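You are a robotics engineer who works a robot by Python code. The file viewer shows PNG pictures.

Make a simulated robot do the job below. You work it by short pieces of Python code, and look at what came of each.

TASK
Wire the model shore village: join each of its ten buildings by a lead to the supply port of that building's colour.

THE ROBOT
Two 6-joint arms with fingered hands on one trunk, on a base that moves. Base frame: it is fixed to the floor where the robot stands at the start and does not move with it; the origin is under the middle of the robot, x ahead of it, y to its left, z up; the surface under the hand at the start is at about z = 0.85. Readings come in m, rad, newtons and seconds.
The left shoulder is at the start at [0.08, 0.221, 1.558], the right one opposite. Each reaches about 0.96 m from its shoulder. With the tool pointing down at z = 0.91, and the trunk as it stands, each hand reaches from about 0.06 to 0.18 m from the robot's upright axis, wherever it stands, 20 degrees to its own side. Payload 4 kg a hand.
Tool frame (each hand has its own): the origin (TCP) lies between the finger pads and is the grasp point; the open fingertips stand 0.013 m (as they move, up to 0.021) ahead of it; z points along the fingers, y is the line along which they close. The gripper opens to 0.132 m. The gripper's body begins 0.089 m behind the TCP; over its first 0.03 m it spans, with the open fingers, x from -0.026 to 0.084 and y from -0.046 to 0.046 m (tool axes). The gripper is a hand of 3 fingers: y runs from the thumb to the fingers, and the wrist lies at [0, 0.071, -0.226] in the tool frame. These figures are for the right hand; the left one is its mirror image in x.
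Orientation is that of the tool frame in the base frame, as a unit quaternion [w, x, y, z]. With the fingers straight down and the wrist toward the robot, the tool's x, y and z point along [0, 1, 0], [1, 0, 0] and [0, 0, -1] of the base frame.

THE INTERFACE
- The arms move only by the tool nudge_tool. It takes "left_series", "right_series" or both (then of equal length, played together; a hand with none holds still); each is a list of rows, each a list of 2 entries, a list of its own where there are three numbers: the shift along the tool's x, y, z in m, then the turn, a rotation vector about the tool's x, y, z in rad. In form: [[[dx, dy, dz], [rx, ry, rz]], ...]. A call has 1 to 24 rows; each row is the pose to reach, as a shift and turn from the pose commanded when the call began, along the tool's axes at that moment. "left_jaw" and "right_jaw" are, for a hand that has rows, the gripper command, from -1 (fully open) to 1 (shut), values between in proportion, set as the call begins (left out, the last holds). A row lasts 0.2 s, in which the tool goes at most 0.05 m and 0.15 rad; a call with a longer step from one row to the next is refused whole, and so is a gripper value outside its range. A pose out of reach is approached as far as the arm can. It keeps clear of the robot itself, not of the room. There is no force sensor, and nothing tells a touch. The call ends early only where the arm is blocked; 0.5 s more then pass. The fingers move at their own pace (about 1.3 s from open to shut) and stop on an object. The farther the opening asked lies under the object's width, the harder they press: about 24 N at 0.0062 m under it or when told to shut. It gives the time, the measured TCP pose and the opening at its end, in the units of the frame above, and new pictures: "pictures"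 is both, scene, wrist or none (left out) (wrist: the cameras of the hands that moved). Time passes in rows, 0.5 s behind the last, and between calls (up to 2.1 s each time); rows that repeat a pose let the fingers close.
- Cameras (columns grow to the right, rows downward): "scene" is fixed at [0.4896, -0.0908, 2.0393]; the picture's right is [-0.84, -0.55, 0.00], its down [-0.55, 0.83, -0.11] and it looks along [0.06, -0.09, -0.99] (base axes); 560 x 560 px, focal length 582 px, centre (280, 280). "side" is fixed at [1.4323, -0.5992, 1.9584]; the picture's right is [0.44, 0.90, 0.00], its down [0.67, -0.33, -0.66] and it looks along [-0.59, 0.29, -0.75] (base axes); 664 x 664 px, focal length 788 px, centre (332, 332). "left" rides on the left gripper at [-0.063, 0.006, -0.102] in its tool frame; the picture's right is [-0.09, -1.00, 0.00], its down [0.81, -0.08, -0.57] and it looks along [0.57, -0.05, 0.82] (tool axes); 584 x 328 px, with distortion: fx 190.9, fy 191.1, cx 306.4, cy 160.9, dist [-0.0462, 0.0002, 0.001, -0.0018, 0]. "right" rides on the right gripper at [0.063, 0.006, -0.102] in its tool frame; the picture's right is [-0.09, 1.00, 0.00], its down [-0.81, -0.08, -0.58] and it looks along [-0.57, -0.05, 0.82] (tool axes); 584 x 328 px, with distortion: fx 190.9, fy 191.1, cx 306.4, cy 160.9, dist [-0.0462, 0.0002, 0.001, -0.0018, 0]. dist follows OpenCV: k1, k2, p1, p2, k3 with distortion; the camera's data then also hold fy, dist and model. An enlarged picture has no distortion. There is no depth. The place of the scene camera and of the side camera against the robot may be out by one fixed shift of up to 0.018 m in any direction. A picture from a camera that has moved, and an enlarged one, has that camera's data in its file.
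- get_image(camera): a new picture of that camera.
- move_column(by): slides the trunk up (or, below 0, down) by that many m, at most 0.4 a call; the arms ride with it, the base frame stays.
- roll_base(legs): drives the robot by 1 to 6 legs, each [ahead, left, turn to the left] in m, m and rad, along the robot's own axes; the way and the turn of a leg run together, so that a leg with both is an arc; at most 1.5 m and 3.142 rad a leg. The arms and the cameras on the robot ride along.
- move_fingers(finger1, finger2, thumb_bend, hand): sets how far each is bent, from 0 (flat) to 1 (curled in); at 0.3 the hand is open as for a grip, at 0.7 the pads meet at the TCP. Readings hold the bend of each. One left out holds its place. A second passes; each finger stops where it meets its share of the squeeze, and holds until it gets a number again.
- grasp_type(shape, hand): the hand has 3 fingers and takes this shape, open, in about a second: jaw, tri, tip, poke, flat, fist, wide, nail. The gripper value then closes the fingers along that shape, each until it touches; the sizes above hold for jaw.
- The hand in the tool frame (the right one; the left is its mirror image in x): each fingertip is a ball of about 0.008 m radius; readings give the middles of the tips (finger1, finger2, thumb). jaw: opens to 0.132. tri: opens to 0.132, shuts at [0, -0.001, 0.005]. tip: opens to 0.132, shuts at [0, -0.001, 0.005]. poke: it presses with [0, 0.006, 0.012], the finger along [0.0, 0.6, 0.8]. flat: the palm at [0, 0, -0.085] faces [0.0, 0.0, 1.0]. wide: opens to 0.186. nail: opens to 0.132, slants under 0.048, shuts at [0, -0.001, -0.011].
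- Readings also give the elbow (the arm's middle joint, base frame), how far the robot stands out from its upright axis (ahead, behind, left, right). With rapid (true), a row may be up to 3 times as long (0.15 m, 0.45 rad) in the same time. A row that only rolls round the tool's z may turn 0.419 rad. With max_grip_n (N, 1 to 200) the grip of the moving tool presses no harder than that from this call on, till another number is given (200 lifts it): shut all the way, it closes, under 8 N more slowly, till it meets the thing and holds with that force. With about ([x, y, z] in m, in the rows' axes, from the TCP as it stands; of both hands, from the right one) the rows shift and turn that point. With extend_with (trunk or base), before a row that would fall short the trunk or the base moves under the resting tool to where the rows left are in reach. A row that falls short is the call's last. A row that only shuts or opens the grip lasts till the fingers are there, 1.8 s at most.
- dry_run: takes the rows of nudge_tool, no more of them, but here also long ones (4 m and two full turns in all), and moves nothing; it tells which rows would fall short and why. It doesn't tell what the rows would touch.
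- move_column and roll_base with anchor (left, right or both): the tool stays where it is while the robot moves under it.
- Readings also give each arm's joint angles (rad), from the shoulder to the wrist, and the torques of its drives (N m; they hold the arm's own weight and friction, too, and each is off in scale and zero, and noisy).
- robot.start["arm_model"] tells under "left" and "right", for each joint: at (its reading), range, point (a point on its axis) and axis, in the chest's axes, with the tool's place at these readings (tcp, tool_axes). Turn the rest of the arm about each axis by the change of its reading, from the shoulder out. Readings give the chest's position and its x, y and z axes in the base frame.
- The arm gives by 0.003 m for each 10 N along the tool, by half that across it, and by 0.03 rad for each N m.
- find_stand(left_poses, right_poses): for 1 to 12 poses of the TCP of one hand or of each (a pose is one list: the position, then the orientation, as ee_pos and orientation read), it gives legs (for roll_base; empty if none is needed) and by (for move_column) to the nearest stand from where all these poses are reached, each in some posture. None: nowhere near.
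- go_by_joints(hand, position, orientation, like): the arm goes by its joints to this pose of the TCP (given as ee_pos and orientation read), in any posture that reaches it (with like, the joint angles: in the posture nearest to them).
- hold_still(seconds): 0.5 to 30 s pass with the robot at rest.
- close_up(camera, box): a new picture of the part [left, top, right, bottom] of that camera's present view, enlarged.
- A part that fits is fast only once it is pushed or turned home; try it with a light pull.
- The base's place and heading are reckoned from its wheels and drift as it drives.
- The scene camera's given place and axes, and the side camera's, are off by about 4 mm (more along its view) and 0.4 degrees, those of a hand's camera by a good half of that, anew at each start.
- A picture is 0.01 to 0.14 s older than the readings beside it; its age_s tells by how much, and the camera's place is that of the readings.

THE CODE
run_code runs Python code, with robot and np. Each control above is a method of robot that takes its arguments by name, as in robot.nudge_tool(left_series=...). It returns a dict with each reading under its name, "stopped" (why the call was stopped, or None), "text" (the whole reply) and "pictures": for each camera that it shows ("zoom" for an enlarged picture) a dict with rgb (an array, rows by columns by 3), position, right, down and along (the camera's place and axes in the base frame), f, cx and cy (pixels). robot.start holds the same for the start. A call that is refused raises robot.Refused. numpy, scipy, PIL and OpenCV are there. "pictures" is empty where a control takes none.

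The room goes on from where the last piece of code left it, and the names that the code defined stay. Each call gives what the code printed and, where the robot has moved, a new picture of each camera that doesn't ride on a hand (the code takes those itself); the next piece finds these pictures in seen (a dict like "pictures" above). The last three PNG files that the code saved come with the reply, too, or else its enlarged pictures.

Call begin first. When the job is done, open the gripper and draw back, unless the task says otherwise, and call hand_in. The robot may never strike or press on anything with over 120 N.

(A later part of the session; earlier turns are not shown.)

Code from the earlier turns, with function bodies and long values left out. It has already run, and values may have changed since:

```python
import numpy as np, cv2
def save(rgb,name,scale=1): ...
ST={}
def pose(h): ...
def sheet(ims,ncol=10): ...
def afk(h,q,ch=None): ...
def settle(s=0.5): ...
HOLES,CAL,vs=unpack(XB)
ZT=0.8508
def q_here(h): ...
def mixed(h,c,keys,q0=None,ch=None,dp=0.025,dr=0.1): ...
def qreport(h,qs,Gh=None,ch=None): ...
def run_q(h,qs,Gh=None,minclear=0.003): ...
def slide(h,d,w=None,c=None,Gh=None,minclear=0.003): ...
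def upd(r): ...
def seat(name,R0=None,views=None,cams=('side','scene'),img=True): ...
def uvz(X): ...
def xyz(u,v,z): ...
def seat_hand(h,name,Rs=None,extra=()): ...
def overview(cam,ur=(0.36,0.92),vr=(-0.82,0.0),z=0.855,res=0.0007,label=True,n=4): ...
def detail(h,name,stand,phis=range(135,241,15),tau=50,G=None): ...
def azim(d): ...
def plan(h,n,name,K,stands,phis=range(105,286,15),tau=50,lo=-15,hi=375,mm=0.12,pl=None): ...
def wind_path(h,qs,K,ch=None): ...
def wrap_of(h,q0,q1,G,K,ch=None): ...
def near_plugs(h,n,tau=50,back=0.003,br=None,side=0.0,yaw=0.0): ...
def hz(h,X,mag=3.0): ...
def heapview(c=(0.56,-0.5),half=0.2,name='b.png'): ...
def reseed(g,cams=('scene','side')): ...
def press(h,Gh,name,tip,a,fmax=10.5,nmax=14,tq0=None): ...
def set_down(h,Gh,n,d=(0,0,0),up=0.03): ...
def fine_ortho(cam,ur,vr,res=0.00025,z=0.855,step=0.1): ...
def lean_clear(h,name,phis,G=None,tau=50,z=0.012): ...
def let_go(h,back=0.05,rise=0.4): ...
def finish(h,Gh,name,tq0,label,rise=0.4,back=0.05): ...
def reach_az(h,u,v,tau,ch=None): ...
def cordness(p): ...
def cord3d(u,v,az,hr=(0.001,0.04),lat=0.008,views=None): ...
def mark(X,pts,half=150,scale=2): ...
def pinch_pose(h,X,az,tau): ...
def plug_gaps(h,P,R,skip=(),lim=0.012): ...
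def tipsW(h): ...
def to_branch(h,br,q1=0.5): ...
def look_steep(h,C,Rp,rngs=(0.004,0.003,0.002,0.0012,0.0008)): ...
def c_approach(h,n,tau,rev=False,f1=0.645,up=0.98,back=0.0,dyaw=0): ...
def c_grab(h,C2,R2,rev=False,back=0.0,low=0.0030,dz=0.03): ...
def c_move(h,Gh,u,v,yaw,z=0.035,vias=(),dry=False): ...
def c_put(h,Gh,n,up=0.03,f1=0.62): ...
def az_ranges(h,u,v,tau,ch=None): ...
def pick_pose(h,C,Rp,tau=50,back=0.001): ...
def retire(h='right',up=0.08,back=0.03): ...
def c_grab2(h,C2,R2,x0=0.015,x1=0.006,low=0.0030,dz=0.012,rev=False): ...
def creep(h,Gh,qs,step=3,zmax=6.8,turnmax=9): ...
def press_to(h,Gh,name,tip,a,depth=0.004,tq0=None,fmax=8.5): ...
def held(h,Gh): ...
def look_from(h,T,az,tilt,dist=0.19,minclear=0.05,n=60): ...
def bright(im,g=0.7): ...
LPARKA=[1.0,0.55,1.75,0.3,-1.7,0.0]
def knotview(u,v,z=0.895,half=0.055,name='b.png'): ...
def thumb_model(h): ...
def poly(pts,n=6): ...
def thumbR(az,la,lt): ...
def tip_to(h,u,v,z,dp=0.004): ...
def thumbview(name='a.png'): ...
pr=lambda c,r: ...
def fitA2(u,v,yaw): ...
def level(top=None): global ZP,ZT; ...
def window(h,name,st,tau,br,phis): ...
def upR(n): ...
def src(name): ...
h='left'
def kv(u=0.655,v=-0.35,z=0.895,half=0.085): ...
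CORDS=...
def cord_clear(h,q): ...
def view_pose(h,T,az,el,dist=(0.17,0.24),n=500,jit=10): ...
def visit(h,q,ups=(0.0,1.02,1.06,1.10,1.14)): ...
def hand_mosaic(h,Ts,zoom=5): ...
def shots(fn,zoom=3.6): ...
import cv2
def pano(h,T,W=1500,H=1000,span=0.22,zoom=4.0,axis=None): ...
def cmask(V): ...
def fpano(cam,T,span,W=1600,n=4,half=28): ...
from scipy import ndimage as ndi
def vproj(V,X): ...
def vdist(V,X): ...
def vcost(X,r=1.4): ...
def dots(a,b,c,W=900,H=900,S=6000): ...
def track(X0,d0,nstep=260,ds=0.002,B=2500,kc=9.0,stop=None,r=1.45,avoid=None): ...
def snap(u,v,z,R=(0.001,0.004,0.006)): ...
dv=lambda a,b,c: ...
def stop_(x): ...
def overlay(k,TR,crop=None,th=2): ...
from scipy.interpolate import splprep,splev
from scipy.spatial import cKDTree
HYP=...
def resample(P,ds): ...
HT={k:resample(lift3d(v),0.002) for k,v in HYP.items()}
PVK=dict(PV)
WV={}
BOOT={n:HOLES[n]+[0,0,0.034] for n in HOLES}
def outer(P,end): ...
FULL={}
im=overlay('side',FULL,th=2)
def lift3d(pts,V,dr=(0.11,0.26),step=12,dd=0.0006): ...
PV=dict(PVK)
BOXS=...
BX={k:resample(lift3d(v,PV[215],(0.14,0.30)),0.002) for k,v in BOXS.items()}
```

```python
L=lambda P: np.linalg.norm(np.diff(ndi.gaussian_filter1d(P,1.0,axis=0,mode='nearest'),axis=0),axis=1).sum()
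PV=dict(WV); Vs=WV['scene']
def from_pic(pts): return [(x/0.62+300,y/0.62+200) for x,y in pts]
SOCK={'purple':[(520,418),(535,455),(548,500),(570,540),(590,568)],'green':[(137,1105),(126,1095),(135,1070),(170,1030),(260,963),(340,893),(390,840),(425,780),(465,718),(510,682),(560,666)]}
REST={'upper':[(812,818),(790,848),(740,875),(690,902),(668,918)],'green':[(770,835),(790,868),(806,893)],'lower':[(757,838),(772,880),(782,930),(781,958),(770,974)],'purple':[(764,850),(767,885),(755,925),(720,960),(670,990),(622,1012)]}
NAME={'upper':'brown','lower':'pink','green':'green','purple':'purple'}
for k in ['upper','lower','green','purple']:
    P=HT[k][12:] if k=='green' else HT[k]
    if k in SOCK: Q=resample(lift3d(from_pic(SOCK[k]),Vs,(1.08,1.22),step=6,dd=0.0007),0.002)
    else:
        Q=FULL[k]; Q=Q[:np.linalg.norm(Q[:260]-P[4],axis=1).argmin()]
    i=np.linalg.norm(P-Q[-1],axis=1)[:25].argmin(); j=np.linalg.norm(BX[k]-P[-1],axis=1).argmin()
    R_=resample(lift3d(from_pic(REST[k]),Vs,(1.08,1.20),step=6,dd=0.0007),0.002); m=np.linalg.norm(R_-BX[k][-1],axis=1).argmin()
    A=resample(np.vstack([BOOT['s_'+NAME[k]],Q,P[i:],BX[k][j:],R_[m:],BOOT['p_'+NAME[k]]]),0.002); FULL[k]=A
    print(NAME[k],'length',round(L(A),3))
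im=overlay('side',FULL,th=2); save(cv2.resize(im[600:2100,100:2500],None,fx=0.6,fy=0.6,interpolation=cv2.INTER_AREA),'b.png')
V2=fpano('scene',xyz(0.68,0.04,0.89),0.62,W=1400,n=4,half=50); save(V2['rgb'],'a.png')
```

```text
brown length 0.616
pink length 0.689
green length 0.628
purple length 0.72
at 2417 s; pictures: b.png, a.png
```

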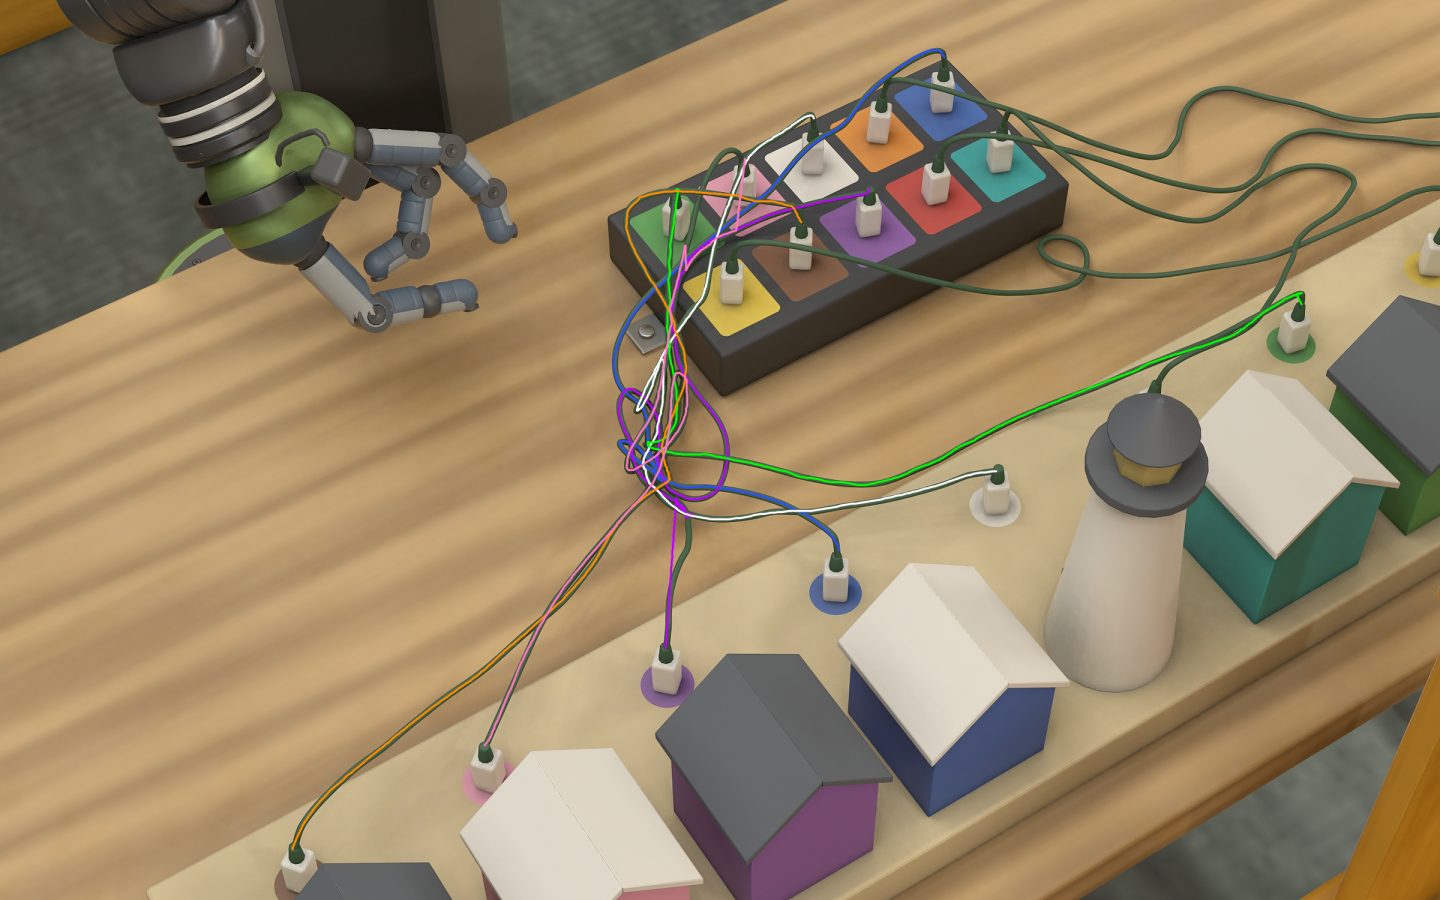

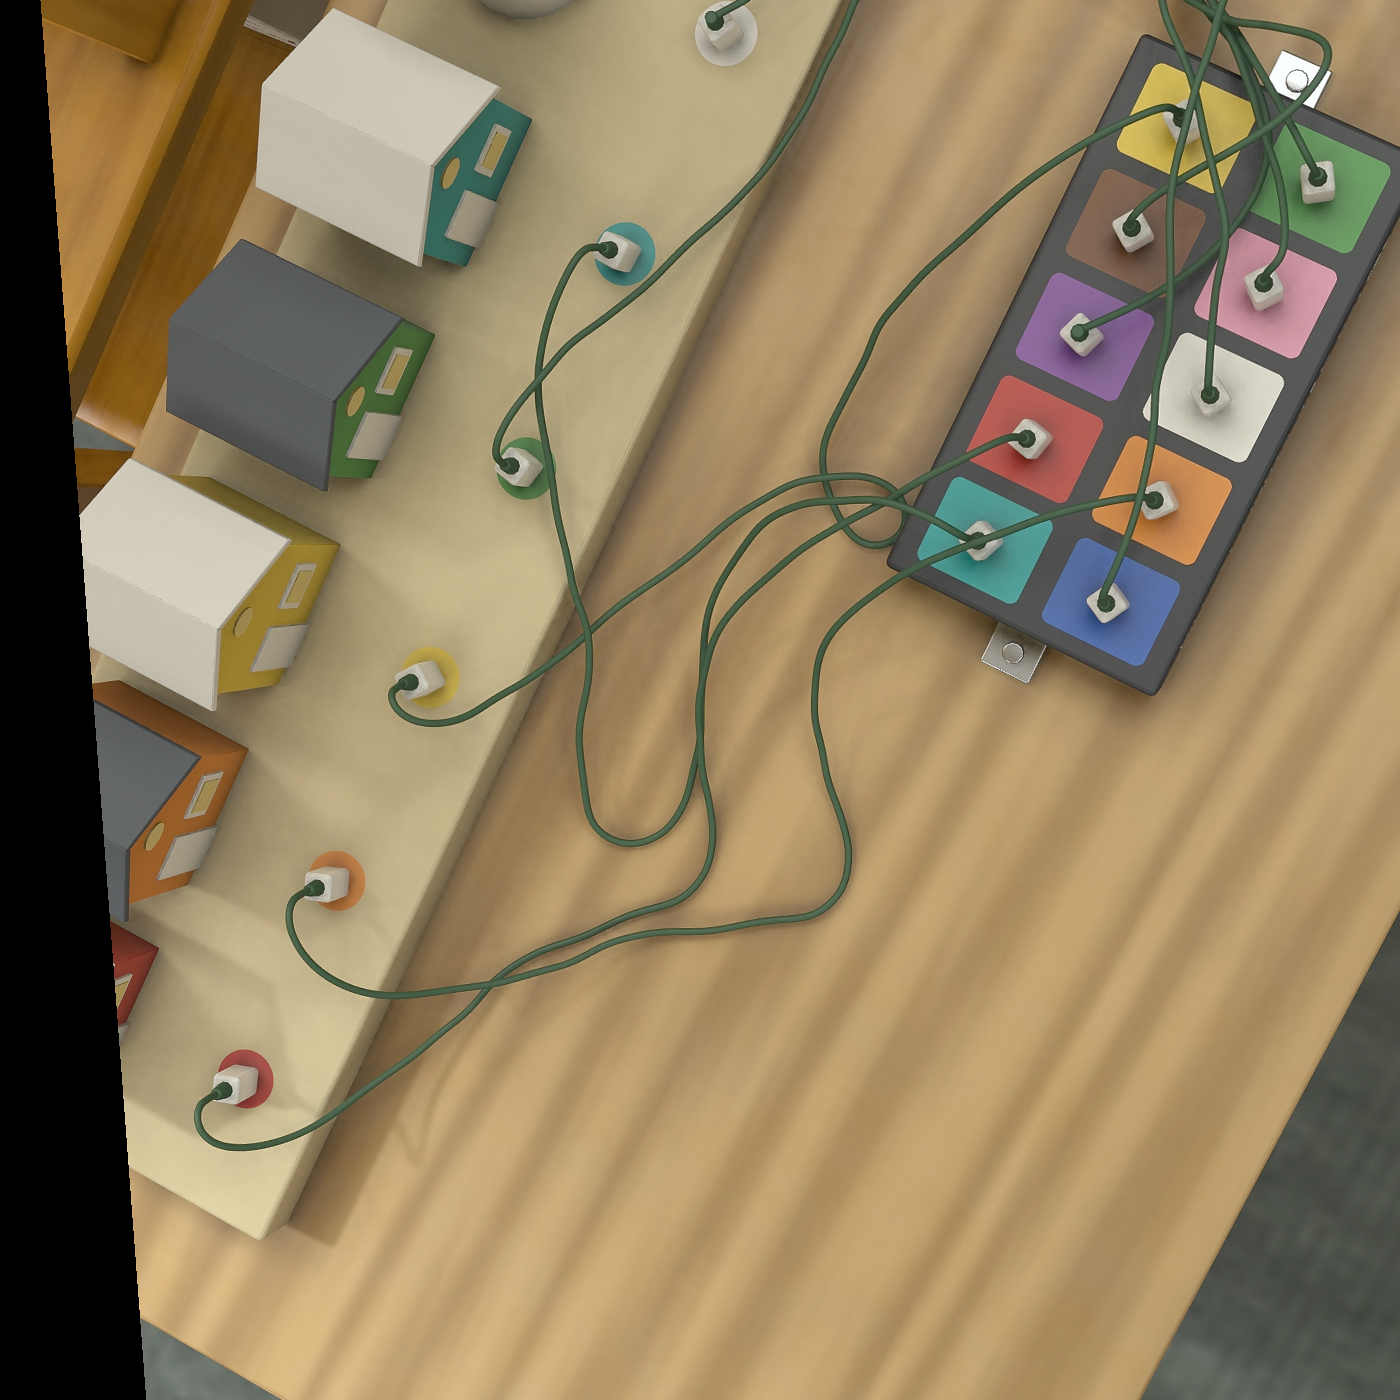

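```python
def by_height(pts,z0,z1,V=Vs,arch=0.0):
    tck,_=splprep(np.array(from_pic(pts),float).T,s=0); p=resample(np.array(splev(np.linspace(0,1,300),tck)).T,5); t=np.linspace(0,1,len(p)); z=z0+(z1-z0)*t+arch*np.sin(np.pi*t**2)
    r=np.c_[(p-V['off']-V['K'][:2,2])/V['K'][0,0],np.ones(len(p))]@V['R']; return V['O']+r*((z-V['O'][2])/r[:,2])[:,None]
F2={}
for k in ['lower','purple']:
    P=HT[k]; j=np.linalg.norm(BX[k]-P[-1],axis=1).argmin()
    Q=by_height(SOCK[k],0.923,P[0][2]) if k=='purple' else FULL[k][:np.linalg.norm(FULL[k][:120]-P[0],axis=1).argmin()]
    i=np.linalg.norm(P-Q[-1],axis=1)[:25].argmin()
    R_=by_height(REST[k],BX[k][-1][2],0.928,arch=0.012 if k=='lower' else 0.0); m=np.linalg.norm(R_-BX[k][-1],axis=1).argmin()
    F2[k]=resample(np.vstack([BOOT['s_'+NAME[k]],Q,P[i:],BX[k][j:],R_[m:],BOOT['p_'+NAME[k]]]),0.002); print(NAME[k],round(L(F2[k]),3))
save(overlay('side',F2,th=2)[750:1950,750:1750],'a.png')
slide(h,[0.02,0.0,0.07]); settle()
upd(robot.move_column(by=0.08)); settle()
q=np.array(LPARKA,float); w=q[3:]; P1=afk(h,q)[0]
qs,ok=mixed(h,np.zeros(3),[(xyz(0.66,-0.2,1.2),q_here(h)[3:]*0.6+w*0.4),(xyz(0.68,0.15,1.2),w),(P1,w)]); print(ok,qreport(h,qs,None),min(cord_clear(h,x) for x in qs),np.round(uvz(P1),3))
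```

```text
pink 0.622
purple 0.61
True {'n': 38, 'margin': 0.146, 'clear': (0.1493, 'table', 18), 'plug': 9.0, 'armarm': 0.156, 'minq5': 1.7} 0.17535128217146698 [0.646 0.461 1.186]
at 2421 s; pictures: scene, side, a.png
```

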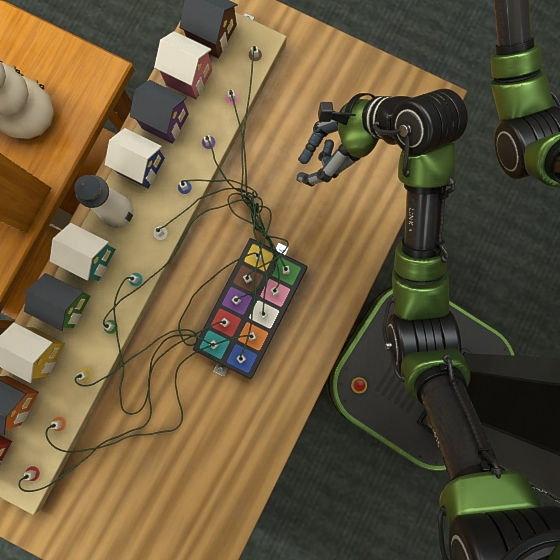

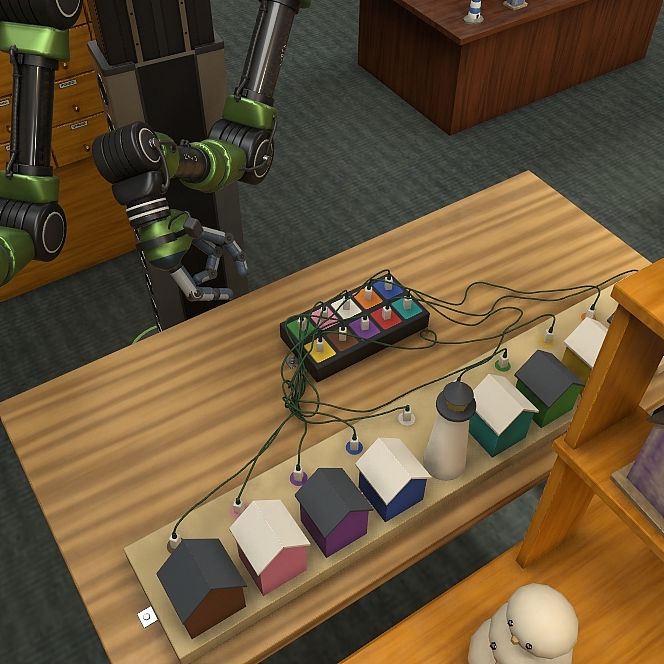

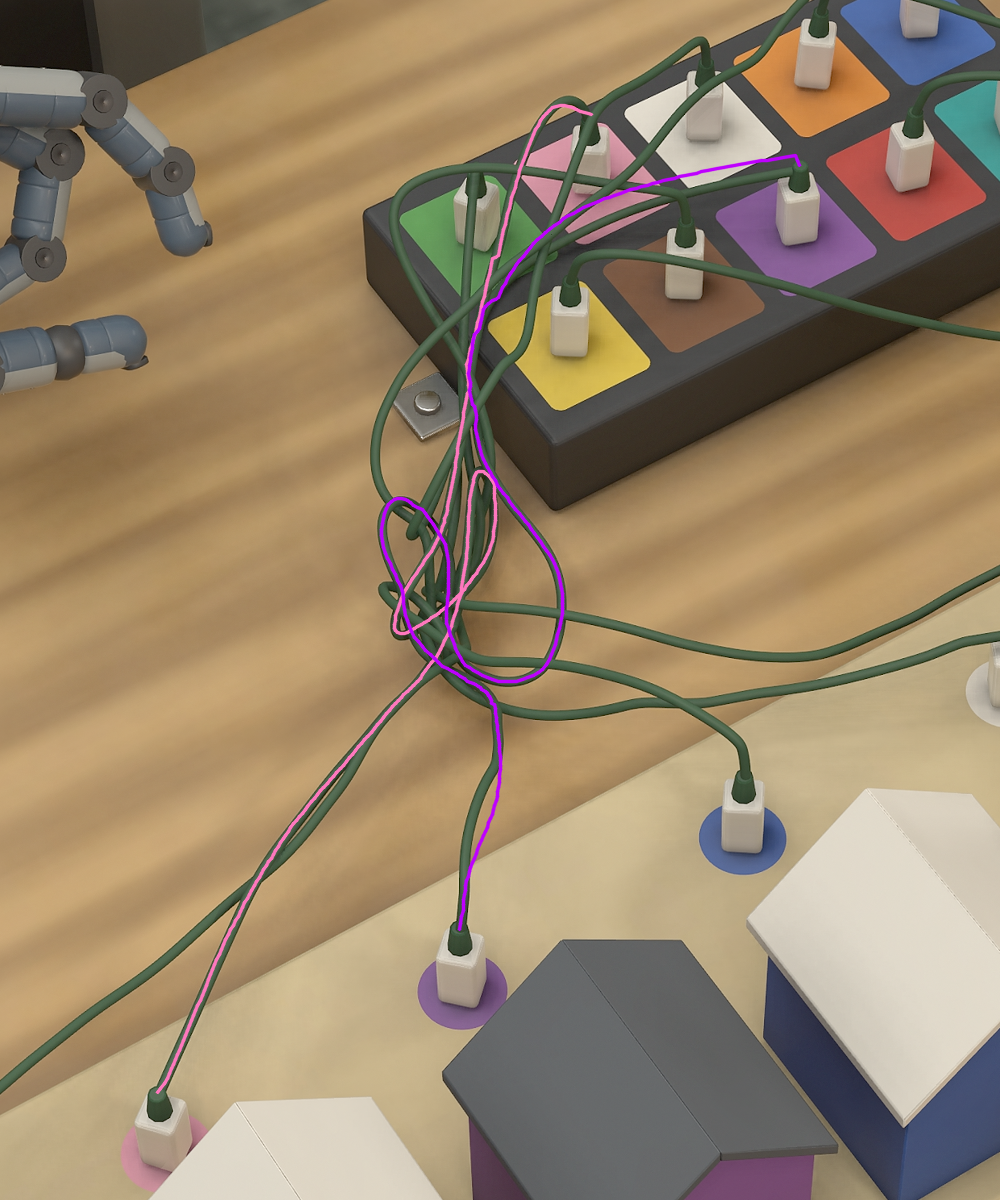

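```python
run_q(h,qs[:int(len(qs)*0.62)],None,0.03); settle()
CORDS+=[((0.80,-0.09,0.935),(0.78,0.06,0.93)),((0.80,0.03,0.935),(0.76,0.15,0.92)),((0.80,0.16,0.935),(0.74,0.12,0.91)),((0.80,0.28,0.935),(0.72,0.30,0.91)),((0.80,0.40,0.935),(0.72,0.33,0.91)),((0.54,-0.12,0.945),(0.65,0.0,0.91))]
CP=np.vstack([np.linspace(xyz(*a),xyz(*b),14) for a,b in CORDS])
print({n:np.round(uvz(HOLES[n])[:2],3).tolist() for n in HOLES if n[0]=='s'})
tiles=[]
for names in (['s_teal','s_green'],['s_yellow','s_orange'],['s_red']):
    T=np.mean([HOLES[n] for n in names],0)+[0,0,0.012]
    b=view_pose(h,T,185,38,n=700,jit=18,dist=(0.19,0.26)); print(names,None if b is None else (np.round(b[1],2),round(b[2],3)))
    if b is not None and visit(h,b[1]):
        for n in names:
            z=hz(h,HOLES[n]+[0,0,0.012],6.0); tiles.append(z['rgb'][:327])
save(sheet(tiles,3),'a.png')
```

```text
{'s_red': [0.798, 0.298], 's_orange': [0.798, 0.193], 's_yellow': [0.798, 0.088], 's_green': [0.798, -0.017], 's_teal': [0.798, -0.122], 's_white': [0.798, -0.227], 's_blue': [0.798, -0.332], 's_purple': [0.798, -0.437], 's_pink': [0.798, -0.542], 's_brown': [0.798, -0.647]}
['s_teal', 's_green'] (array([ 0.13,  0.3 ,  1.73, -0.23, -1.82, -0.55]), 0.196)
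['s_yellow', 's_orange'] (array([ 0.49,  0.35,  1.62, -0.16, -1.73, -0.61]), 0.19)
['s_red'] (array([ 0.67,  0.58,  1.31, -0.28, -1.62, -0.88]), 0.195)
at 2438 s; pictures: scene, side, a.png
```

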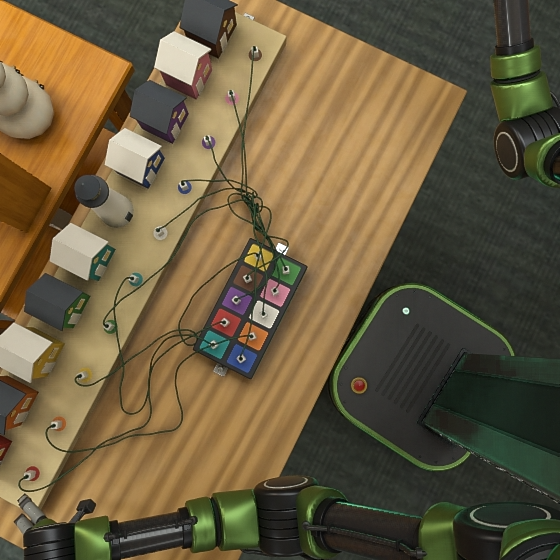

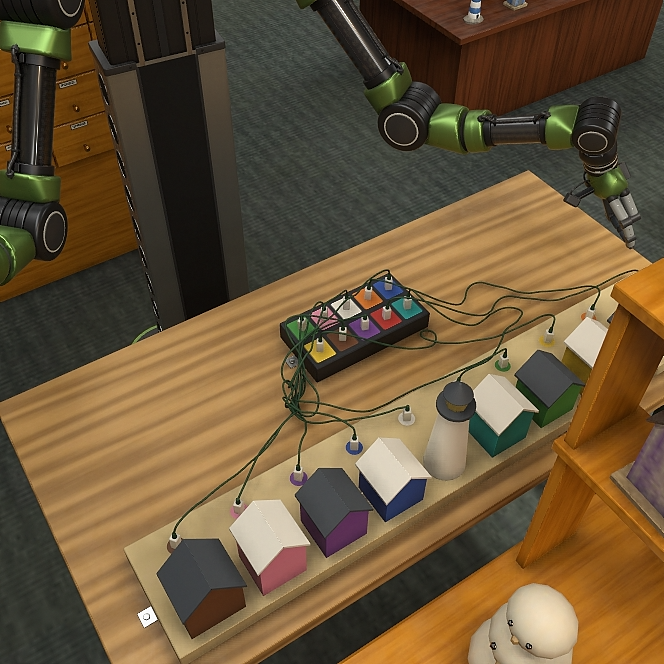

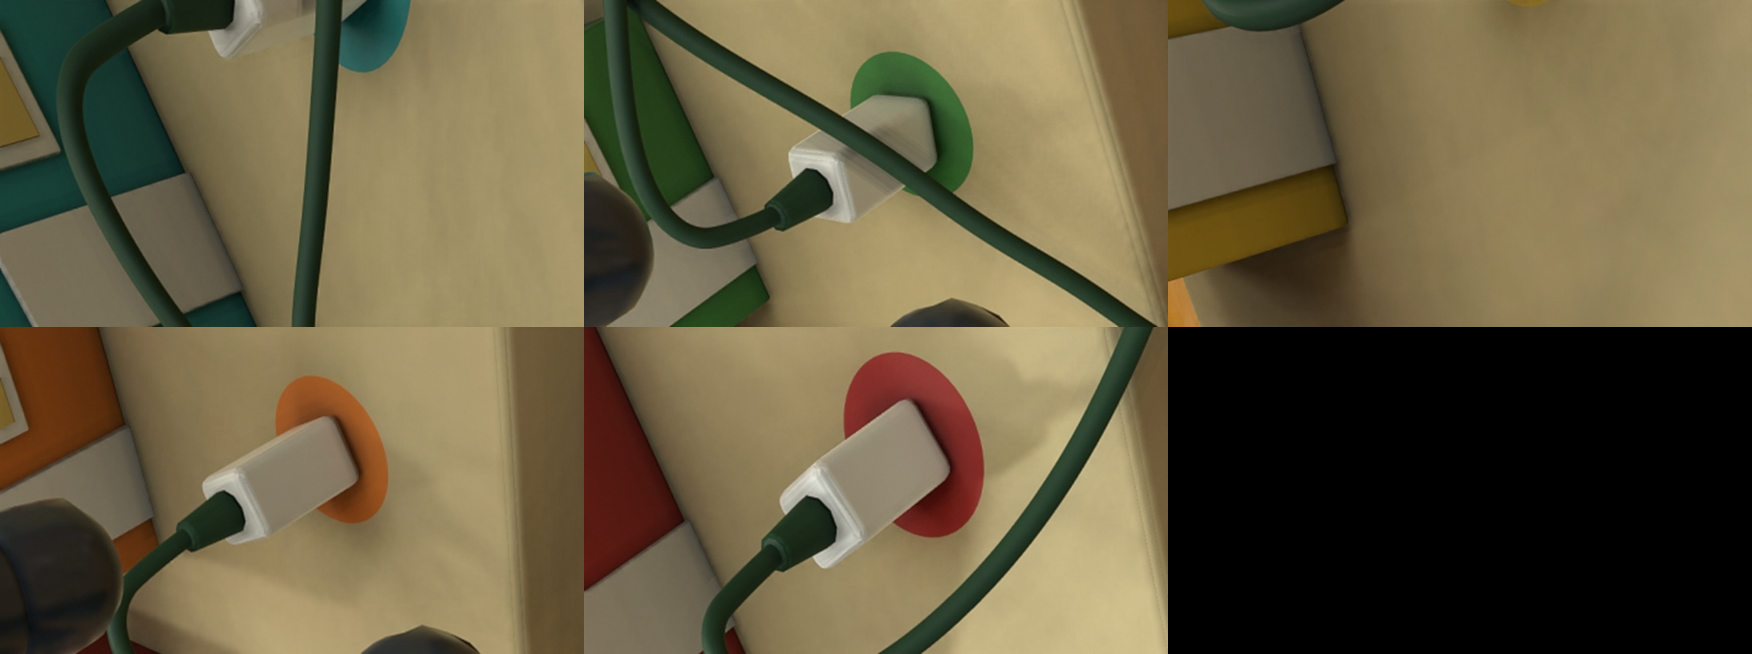

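```python
tiles=[]
def seat_both(n):
    try: seat_hand(h,n,upR(n))
    except Exception as e: print(n,'ERR',e)
seat_both('s_red')
for n in ['s_yellow','s_teal']:
    T=HOLES[n]+[0,0,0.012]
    b=view_pose(h,T,185,36,n=700,jit=18,dist=(0.19,0.26)); print(n,None if b is None else (np.round(b[1],2),round(b[2],3)))
    if b is not None and visit(h,b[1]):
        z=hz(h,T,6.0); tiles.append(z['rgb'][:327]); seat_both(n)
save(sheet(tiles,2),'a.png')
```

```text
s_red ERR 's_red'
s_yellow (array([ 0.22,  0.36,  1.65, -0.63, -1.71, -0.87]), 0.195)
s_yellow ERR 's_yellow'
s_teal (array([-0.16,  0.36,  1.63, -0.72, -1.8 , -0.73]), 0.193)
s_teal ERR 's_teal'
at 2444 s; pictures: scene, side, a.png
```

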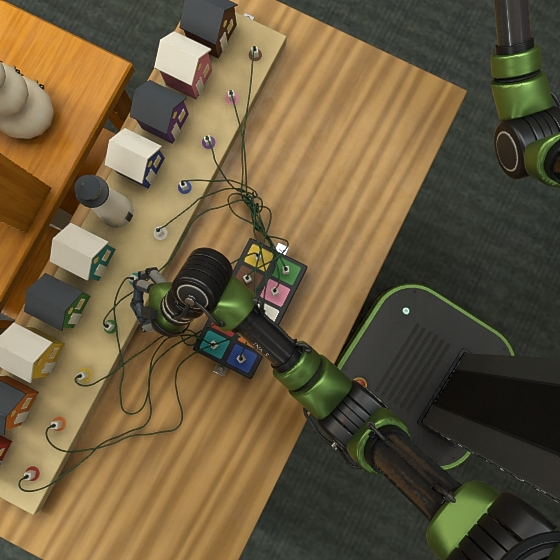

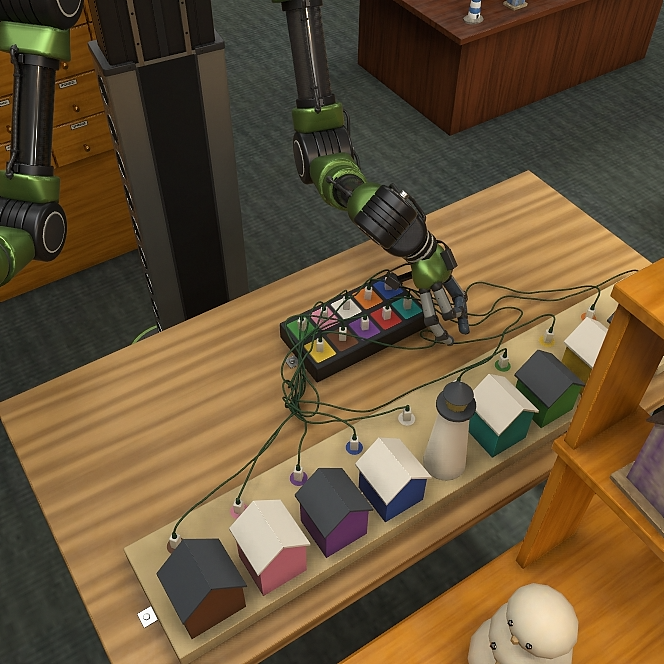

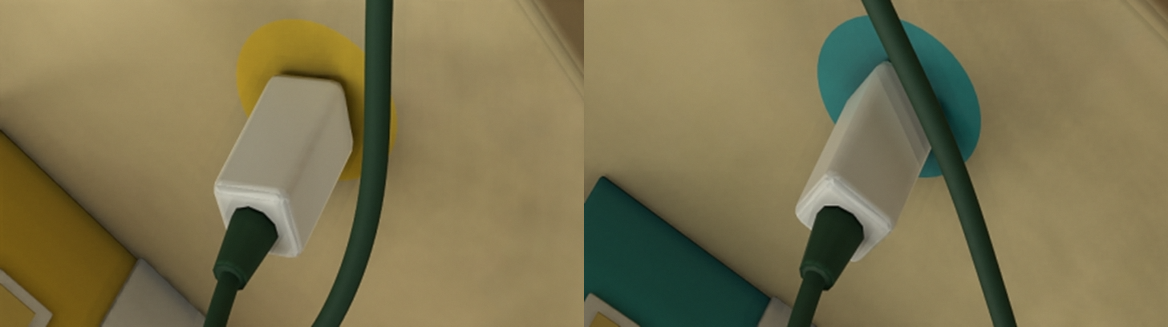

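```python
slide(h,[-0.03,0.0,0.08]); settle()
q=np.array(LPARKA,float); w=q[3:]; P1=afk(h,q)[0]
qs,ok=mixed(h,np.zeros(3),[(xyz(0.68,0.15,1.17),w),(P1,w)]); print(ok,qreport(h,qs,None),round(min(cord_clear(h,x) for x in qs),3))
assert ok
run_q(h,qs,None,0.03); settle()
upd(robot.move_column(by=0.08))
for hh in ('left','right'): upd(robot.grasp_type(shape='jaw',hand=hh))
upd(robot.nudge_tool(left_series=[[[0,0,0],[0,0,0]]]*3,right_series=[[[0,0,0],[0,0,0]]]*3,left_jaw=-1,right_jaw=-1))
upd(robot.hold_still(seconds=10))
print({hh:(ST[hh+'_grip_width'],np.round(uvz(pose(hh)[0]),2).tolist()) for hh in ('left','right')})
for n in sorted(HOLES): seat(n,upR(n),img=False)
a=robot.start['pictures']['scene']['rgb']; b=robot.get_image(camera='scene')['pictures']['scene']['rgb']
save(cv2.resize(np.hstack([a,b]),None,fx=1.5,fy=1.5,interpolation=cv2.INTER_CUBIC),'a.png')
a=robot.start['pictures']['side']['rgb']; b=robot.get_image(camera='side')['pictures']['side']['rgb']
save(cv2.resize(np.hstack([a,b]),None,fx=1.25,fy=1.25,interpolation=cv2.INTER_CUBIC),'b.png')
```

```text
True {'n': 28, 'margin': 0.219, 'clear': (0.1338, 'houses', 5), 'plug': 9.0, 'armarm': 0.361, 'minq5': 1.7} 0.128
{'left': (0.1311, [0.65, 0.46, 1.26]), 'right': (0.1309, [0.49, -1.07, 1.23])}
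p_blue centre height 12.22 lowest edge 0.11 tilt 0.8 xy [-0.  -0.1] {0: (119, 150), 1: (78, 117)}
p_brown centre height 12.41 lowest edge 0.37 tilt 0.4 xy [-0.2  0.2] {0: (101, 145), 1: (74, 119)}
p_green centre height 12.52 lowest edge 0.26 tilt 2.4 xy [ 0.5 -0.3] {0: (83, 135), 1: (88, 126)}
p_orange centre height 12.65 lowest edge 0.28 tilt 3.1 xy [0.7 0.6] {0: (125, 158), 1: (66, 113)}
p_pink centre height 12.83 lowest edge 0.31 tilt 4.6 xy [ 0.7 -0.8] {0: (68, 119), 1: (95, 115)}
p_purple centre height 12.29 lowest edge 0.18 tilt 0.9 xy [-0. -0.] {0: (124, 159), 1: (77, 121)}
p_red centre height 12.54 lowest edge 0.27 tilt 2.3 xy [0.1 0.4] {0: (111, 157), 1: (81, 122)}
p_teal centre height 12.36 lowest edge 0.32 tilt 0.4 xy [-0.1 -0.1] {0: (115, 140), 1: (57, 96)}
p_white centre height 12.0 lowest edge -0.35 tilt 3.2 xy [ 0.9 -0.2] {0: (76, 113), 1: (64, 91)}
p_yellow centre height 12.44 lowest edge 0.24 tilt 1.6 xy [0.5 0.2] {0: (120, 156), 1: (57, 93)}
s_blue centre height 12.19 lowest edge 0.09 tilt 0.9 xy [-0.2 -0.1] {0: (109, 151), 1: (84, 126)}
s_brown centre height 12.53 lowest edge 0.23 tilt 2.8 xy [-0.5  0.6] {0: (83, 121), 1: (83, 138)}
s_green centre height 12.44 lowest edge 0.34 tilt 1.1 xy [-0.1 -0.6] {0: (109, 156), 1: (99, 137)}
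s_orange centre height 12.47 lowest edge 0.39 tilt 0.6 xy [ 0.1 -0.1] {0: (104, 125), 1: (116, 151)}
s_pink centre height 12.24 lowest edge 0.14 tilt 0.7 xy [0.1 0. ] {0: (108, 138), 1: (94, 123)}
s_purple centre height 12.47 lowest edge 0.27 tilt 1.6 xy [-0.4  0.2] {0: (113, 148), 1: (88, 134)}
s_red centre height 12.24 lowest edge 0.09 tilt 1.2 xy [-0.  -0.1] {1: (123, 154)}
s_teal centre height 12.74 lowest edge 0.52 tilt 2.1 xy [-0.2  0.4] {0: (35, 46), 1: (103, 138)}
s_white centre height 12.59 lowest edge 0.38 tilt 1.6 xy [ 0.2 -0.7] {0: (81, 105), 1: (64, 88)}
s_yellow centre height 12.88 lowest edge 0.64 tilt 2.1 xy [0.  0.5] {0: (126, 162), 1: (117, 145)}
at 2469 s; pictures: scene, side, a.png, b.png
```

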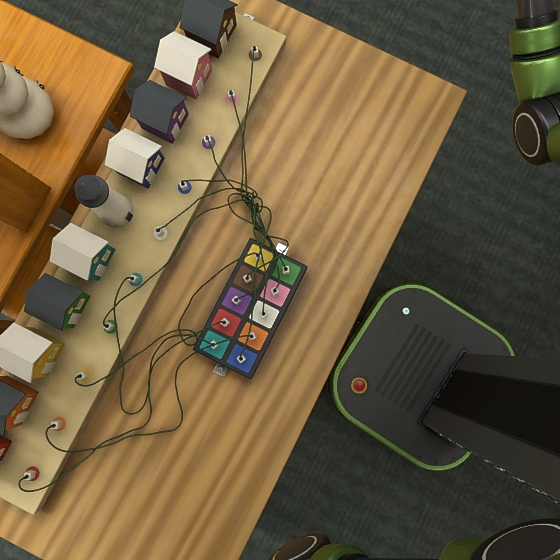

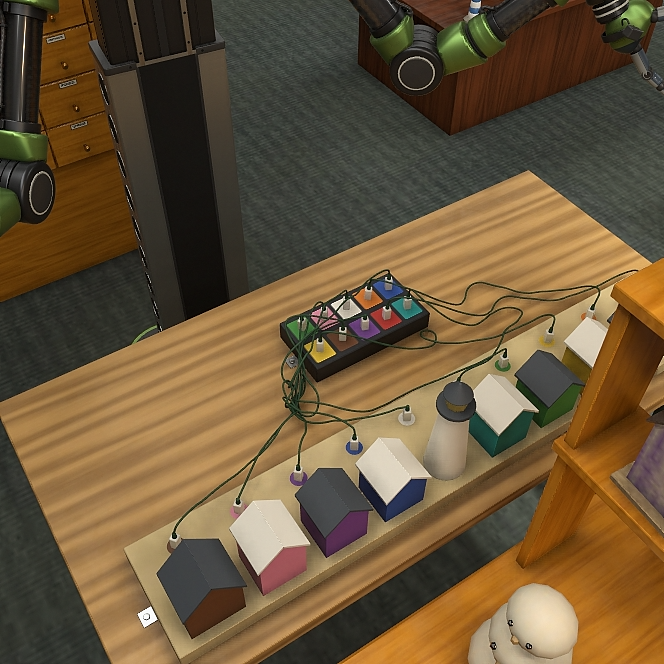

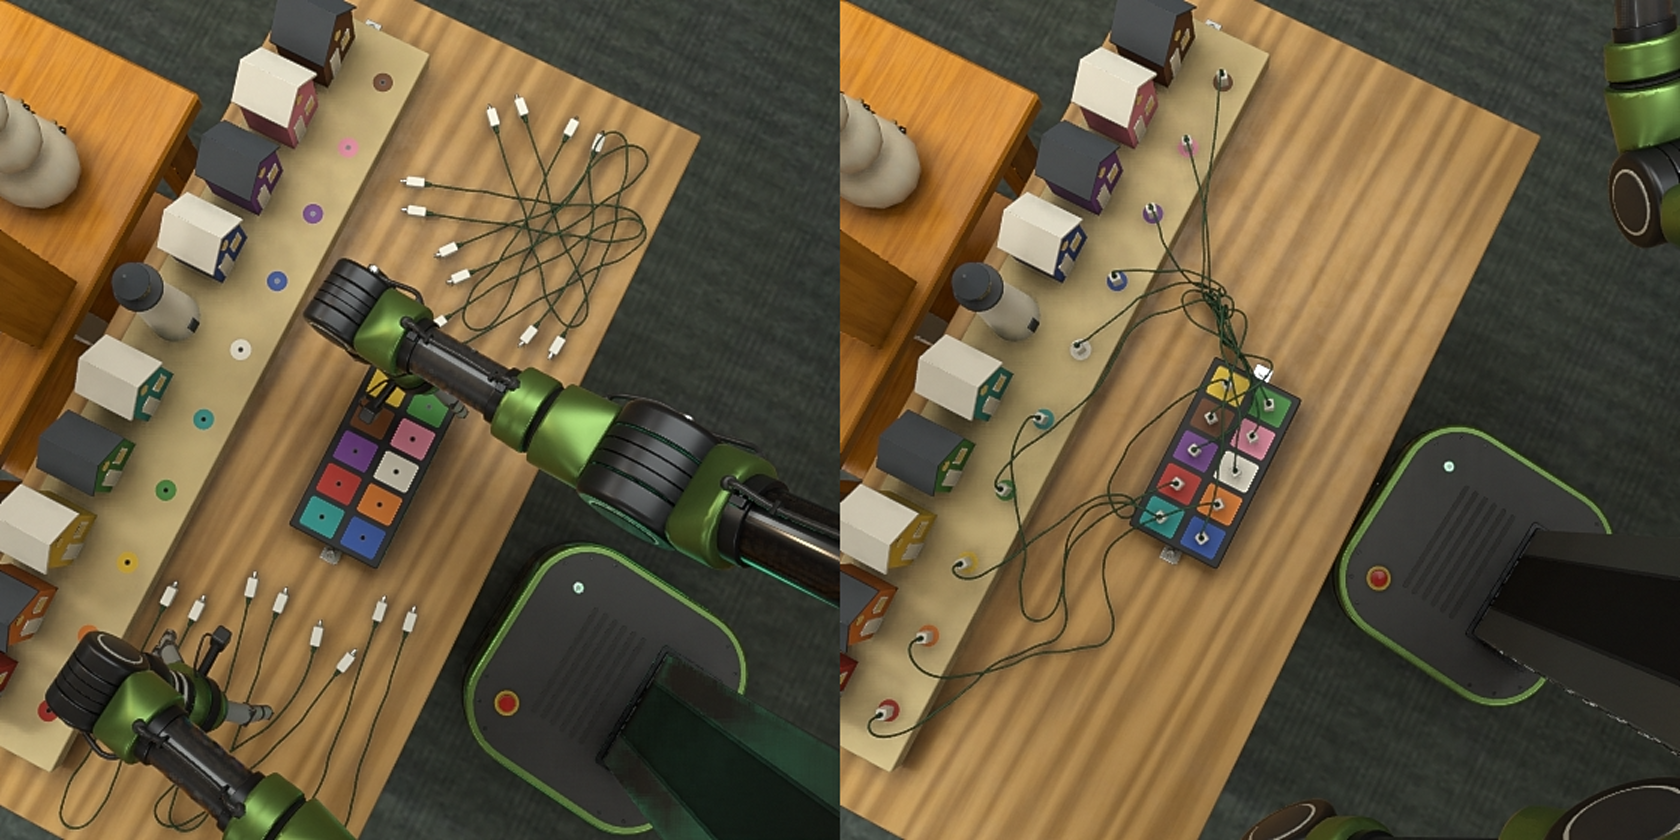

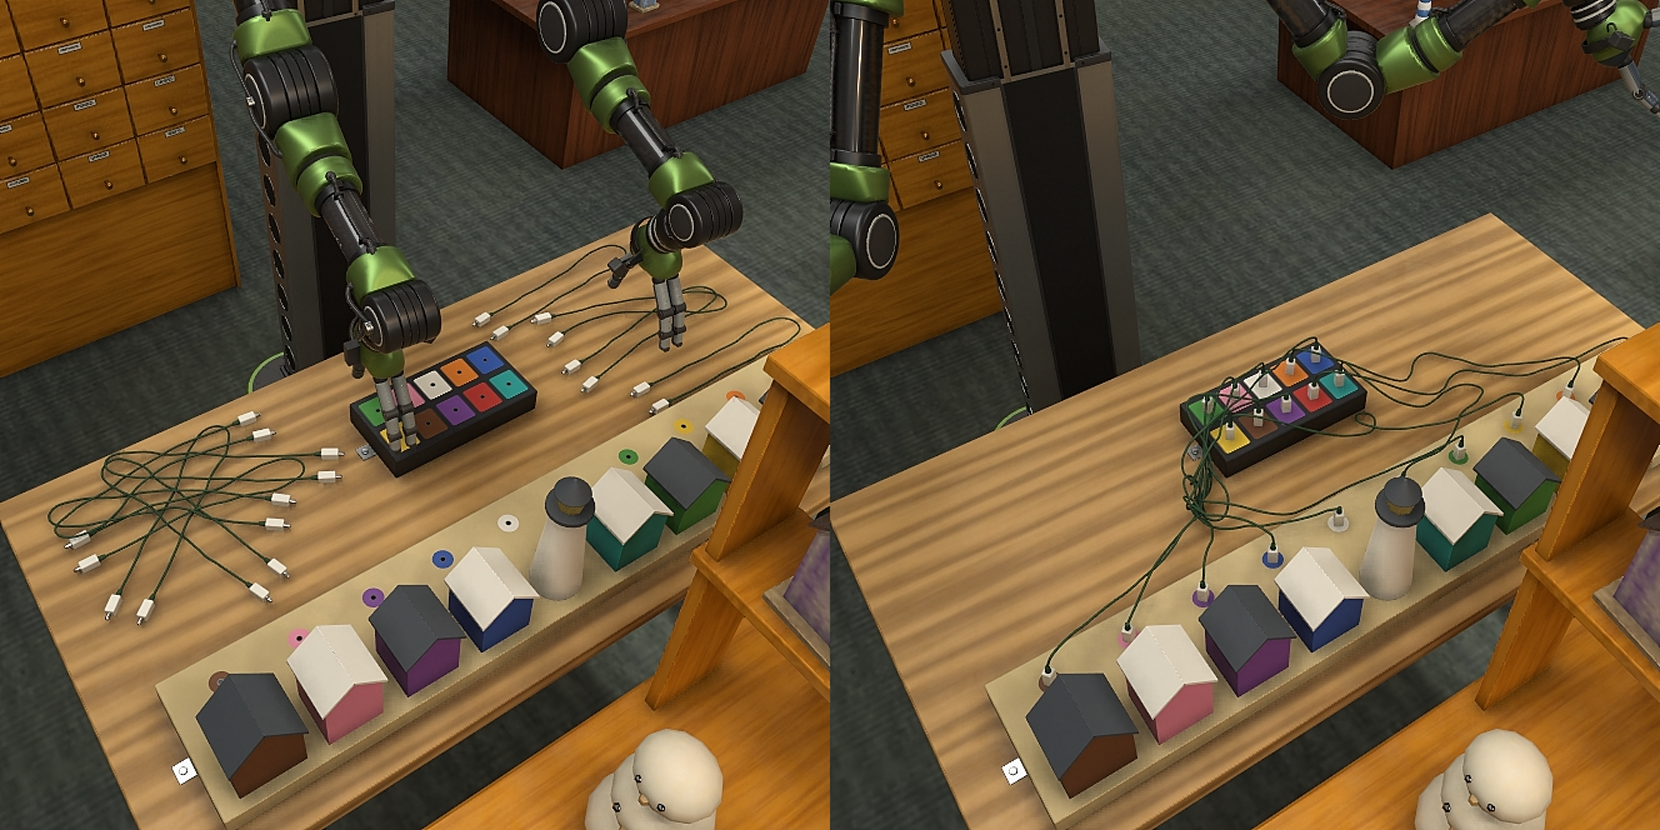

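Request:
hand_in()

```text
Handed in.
```

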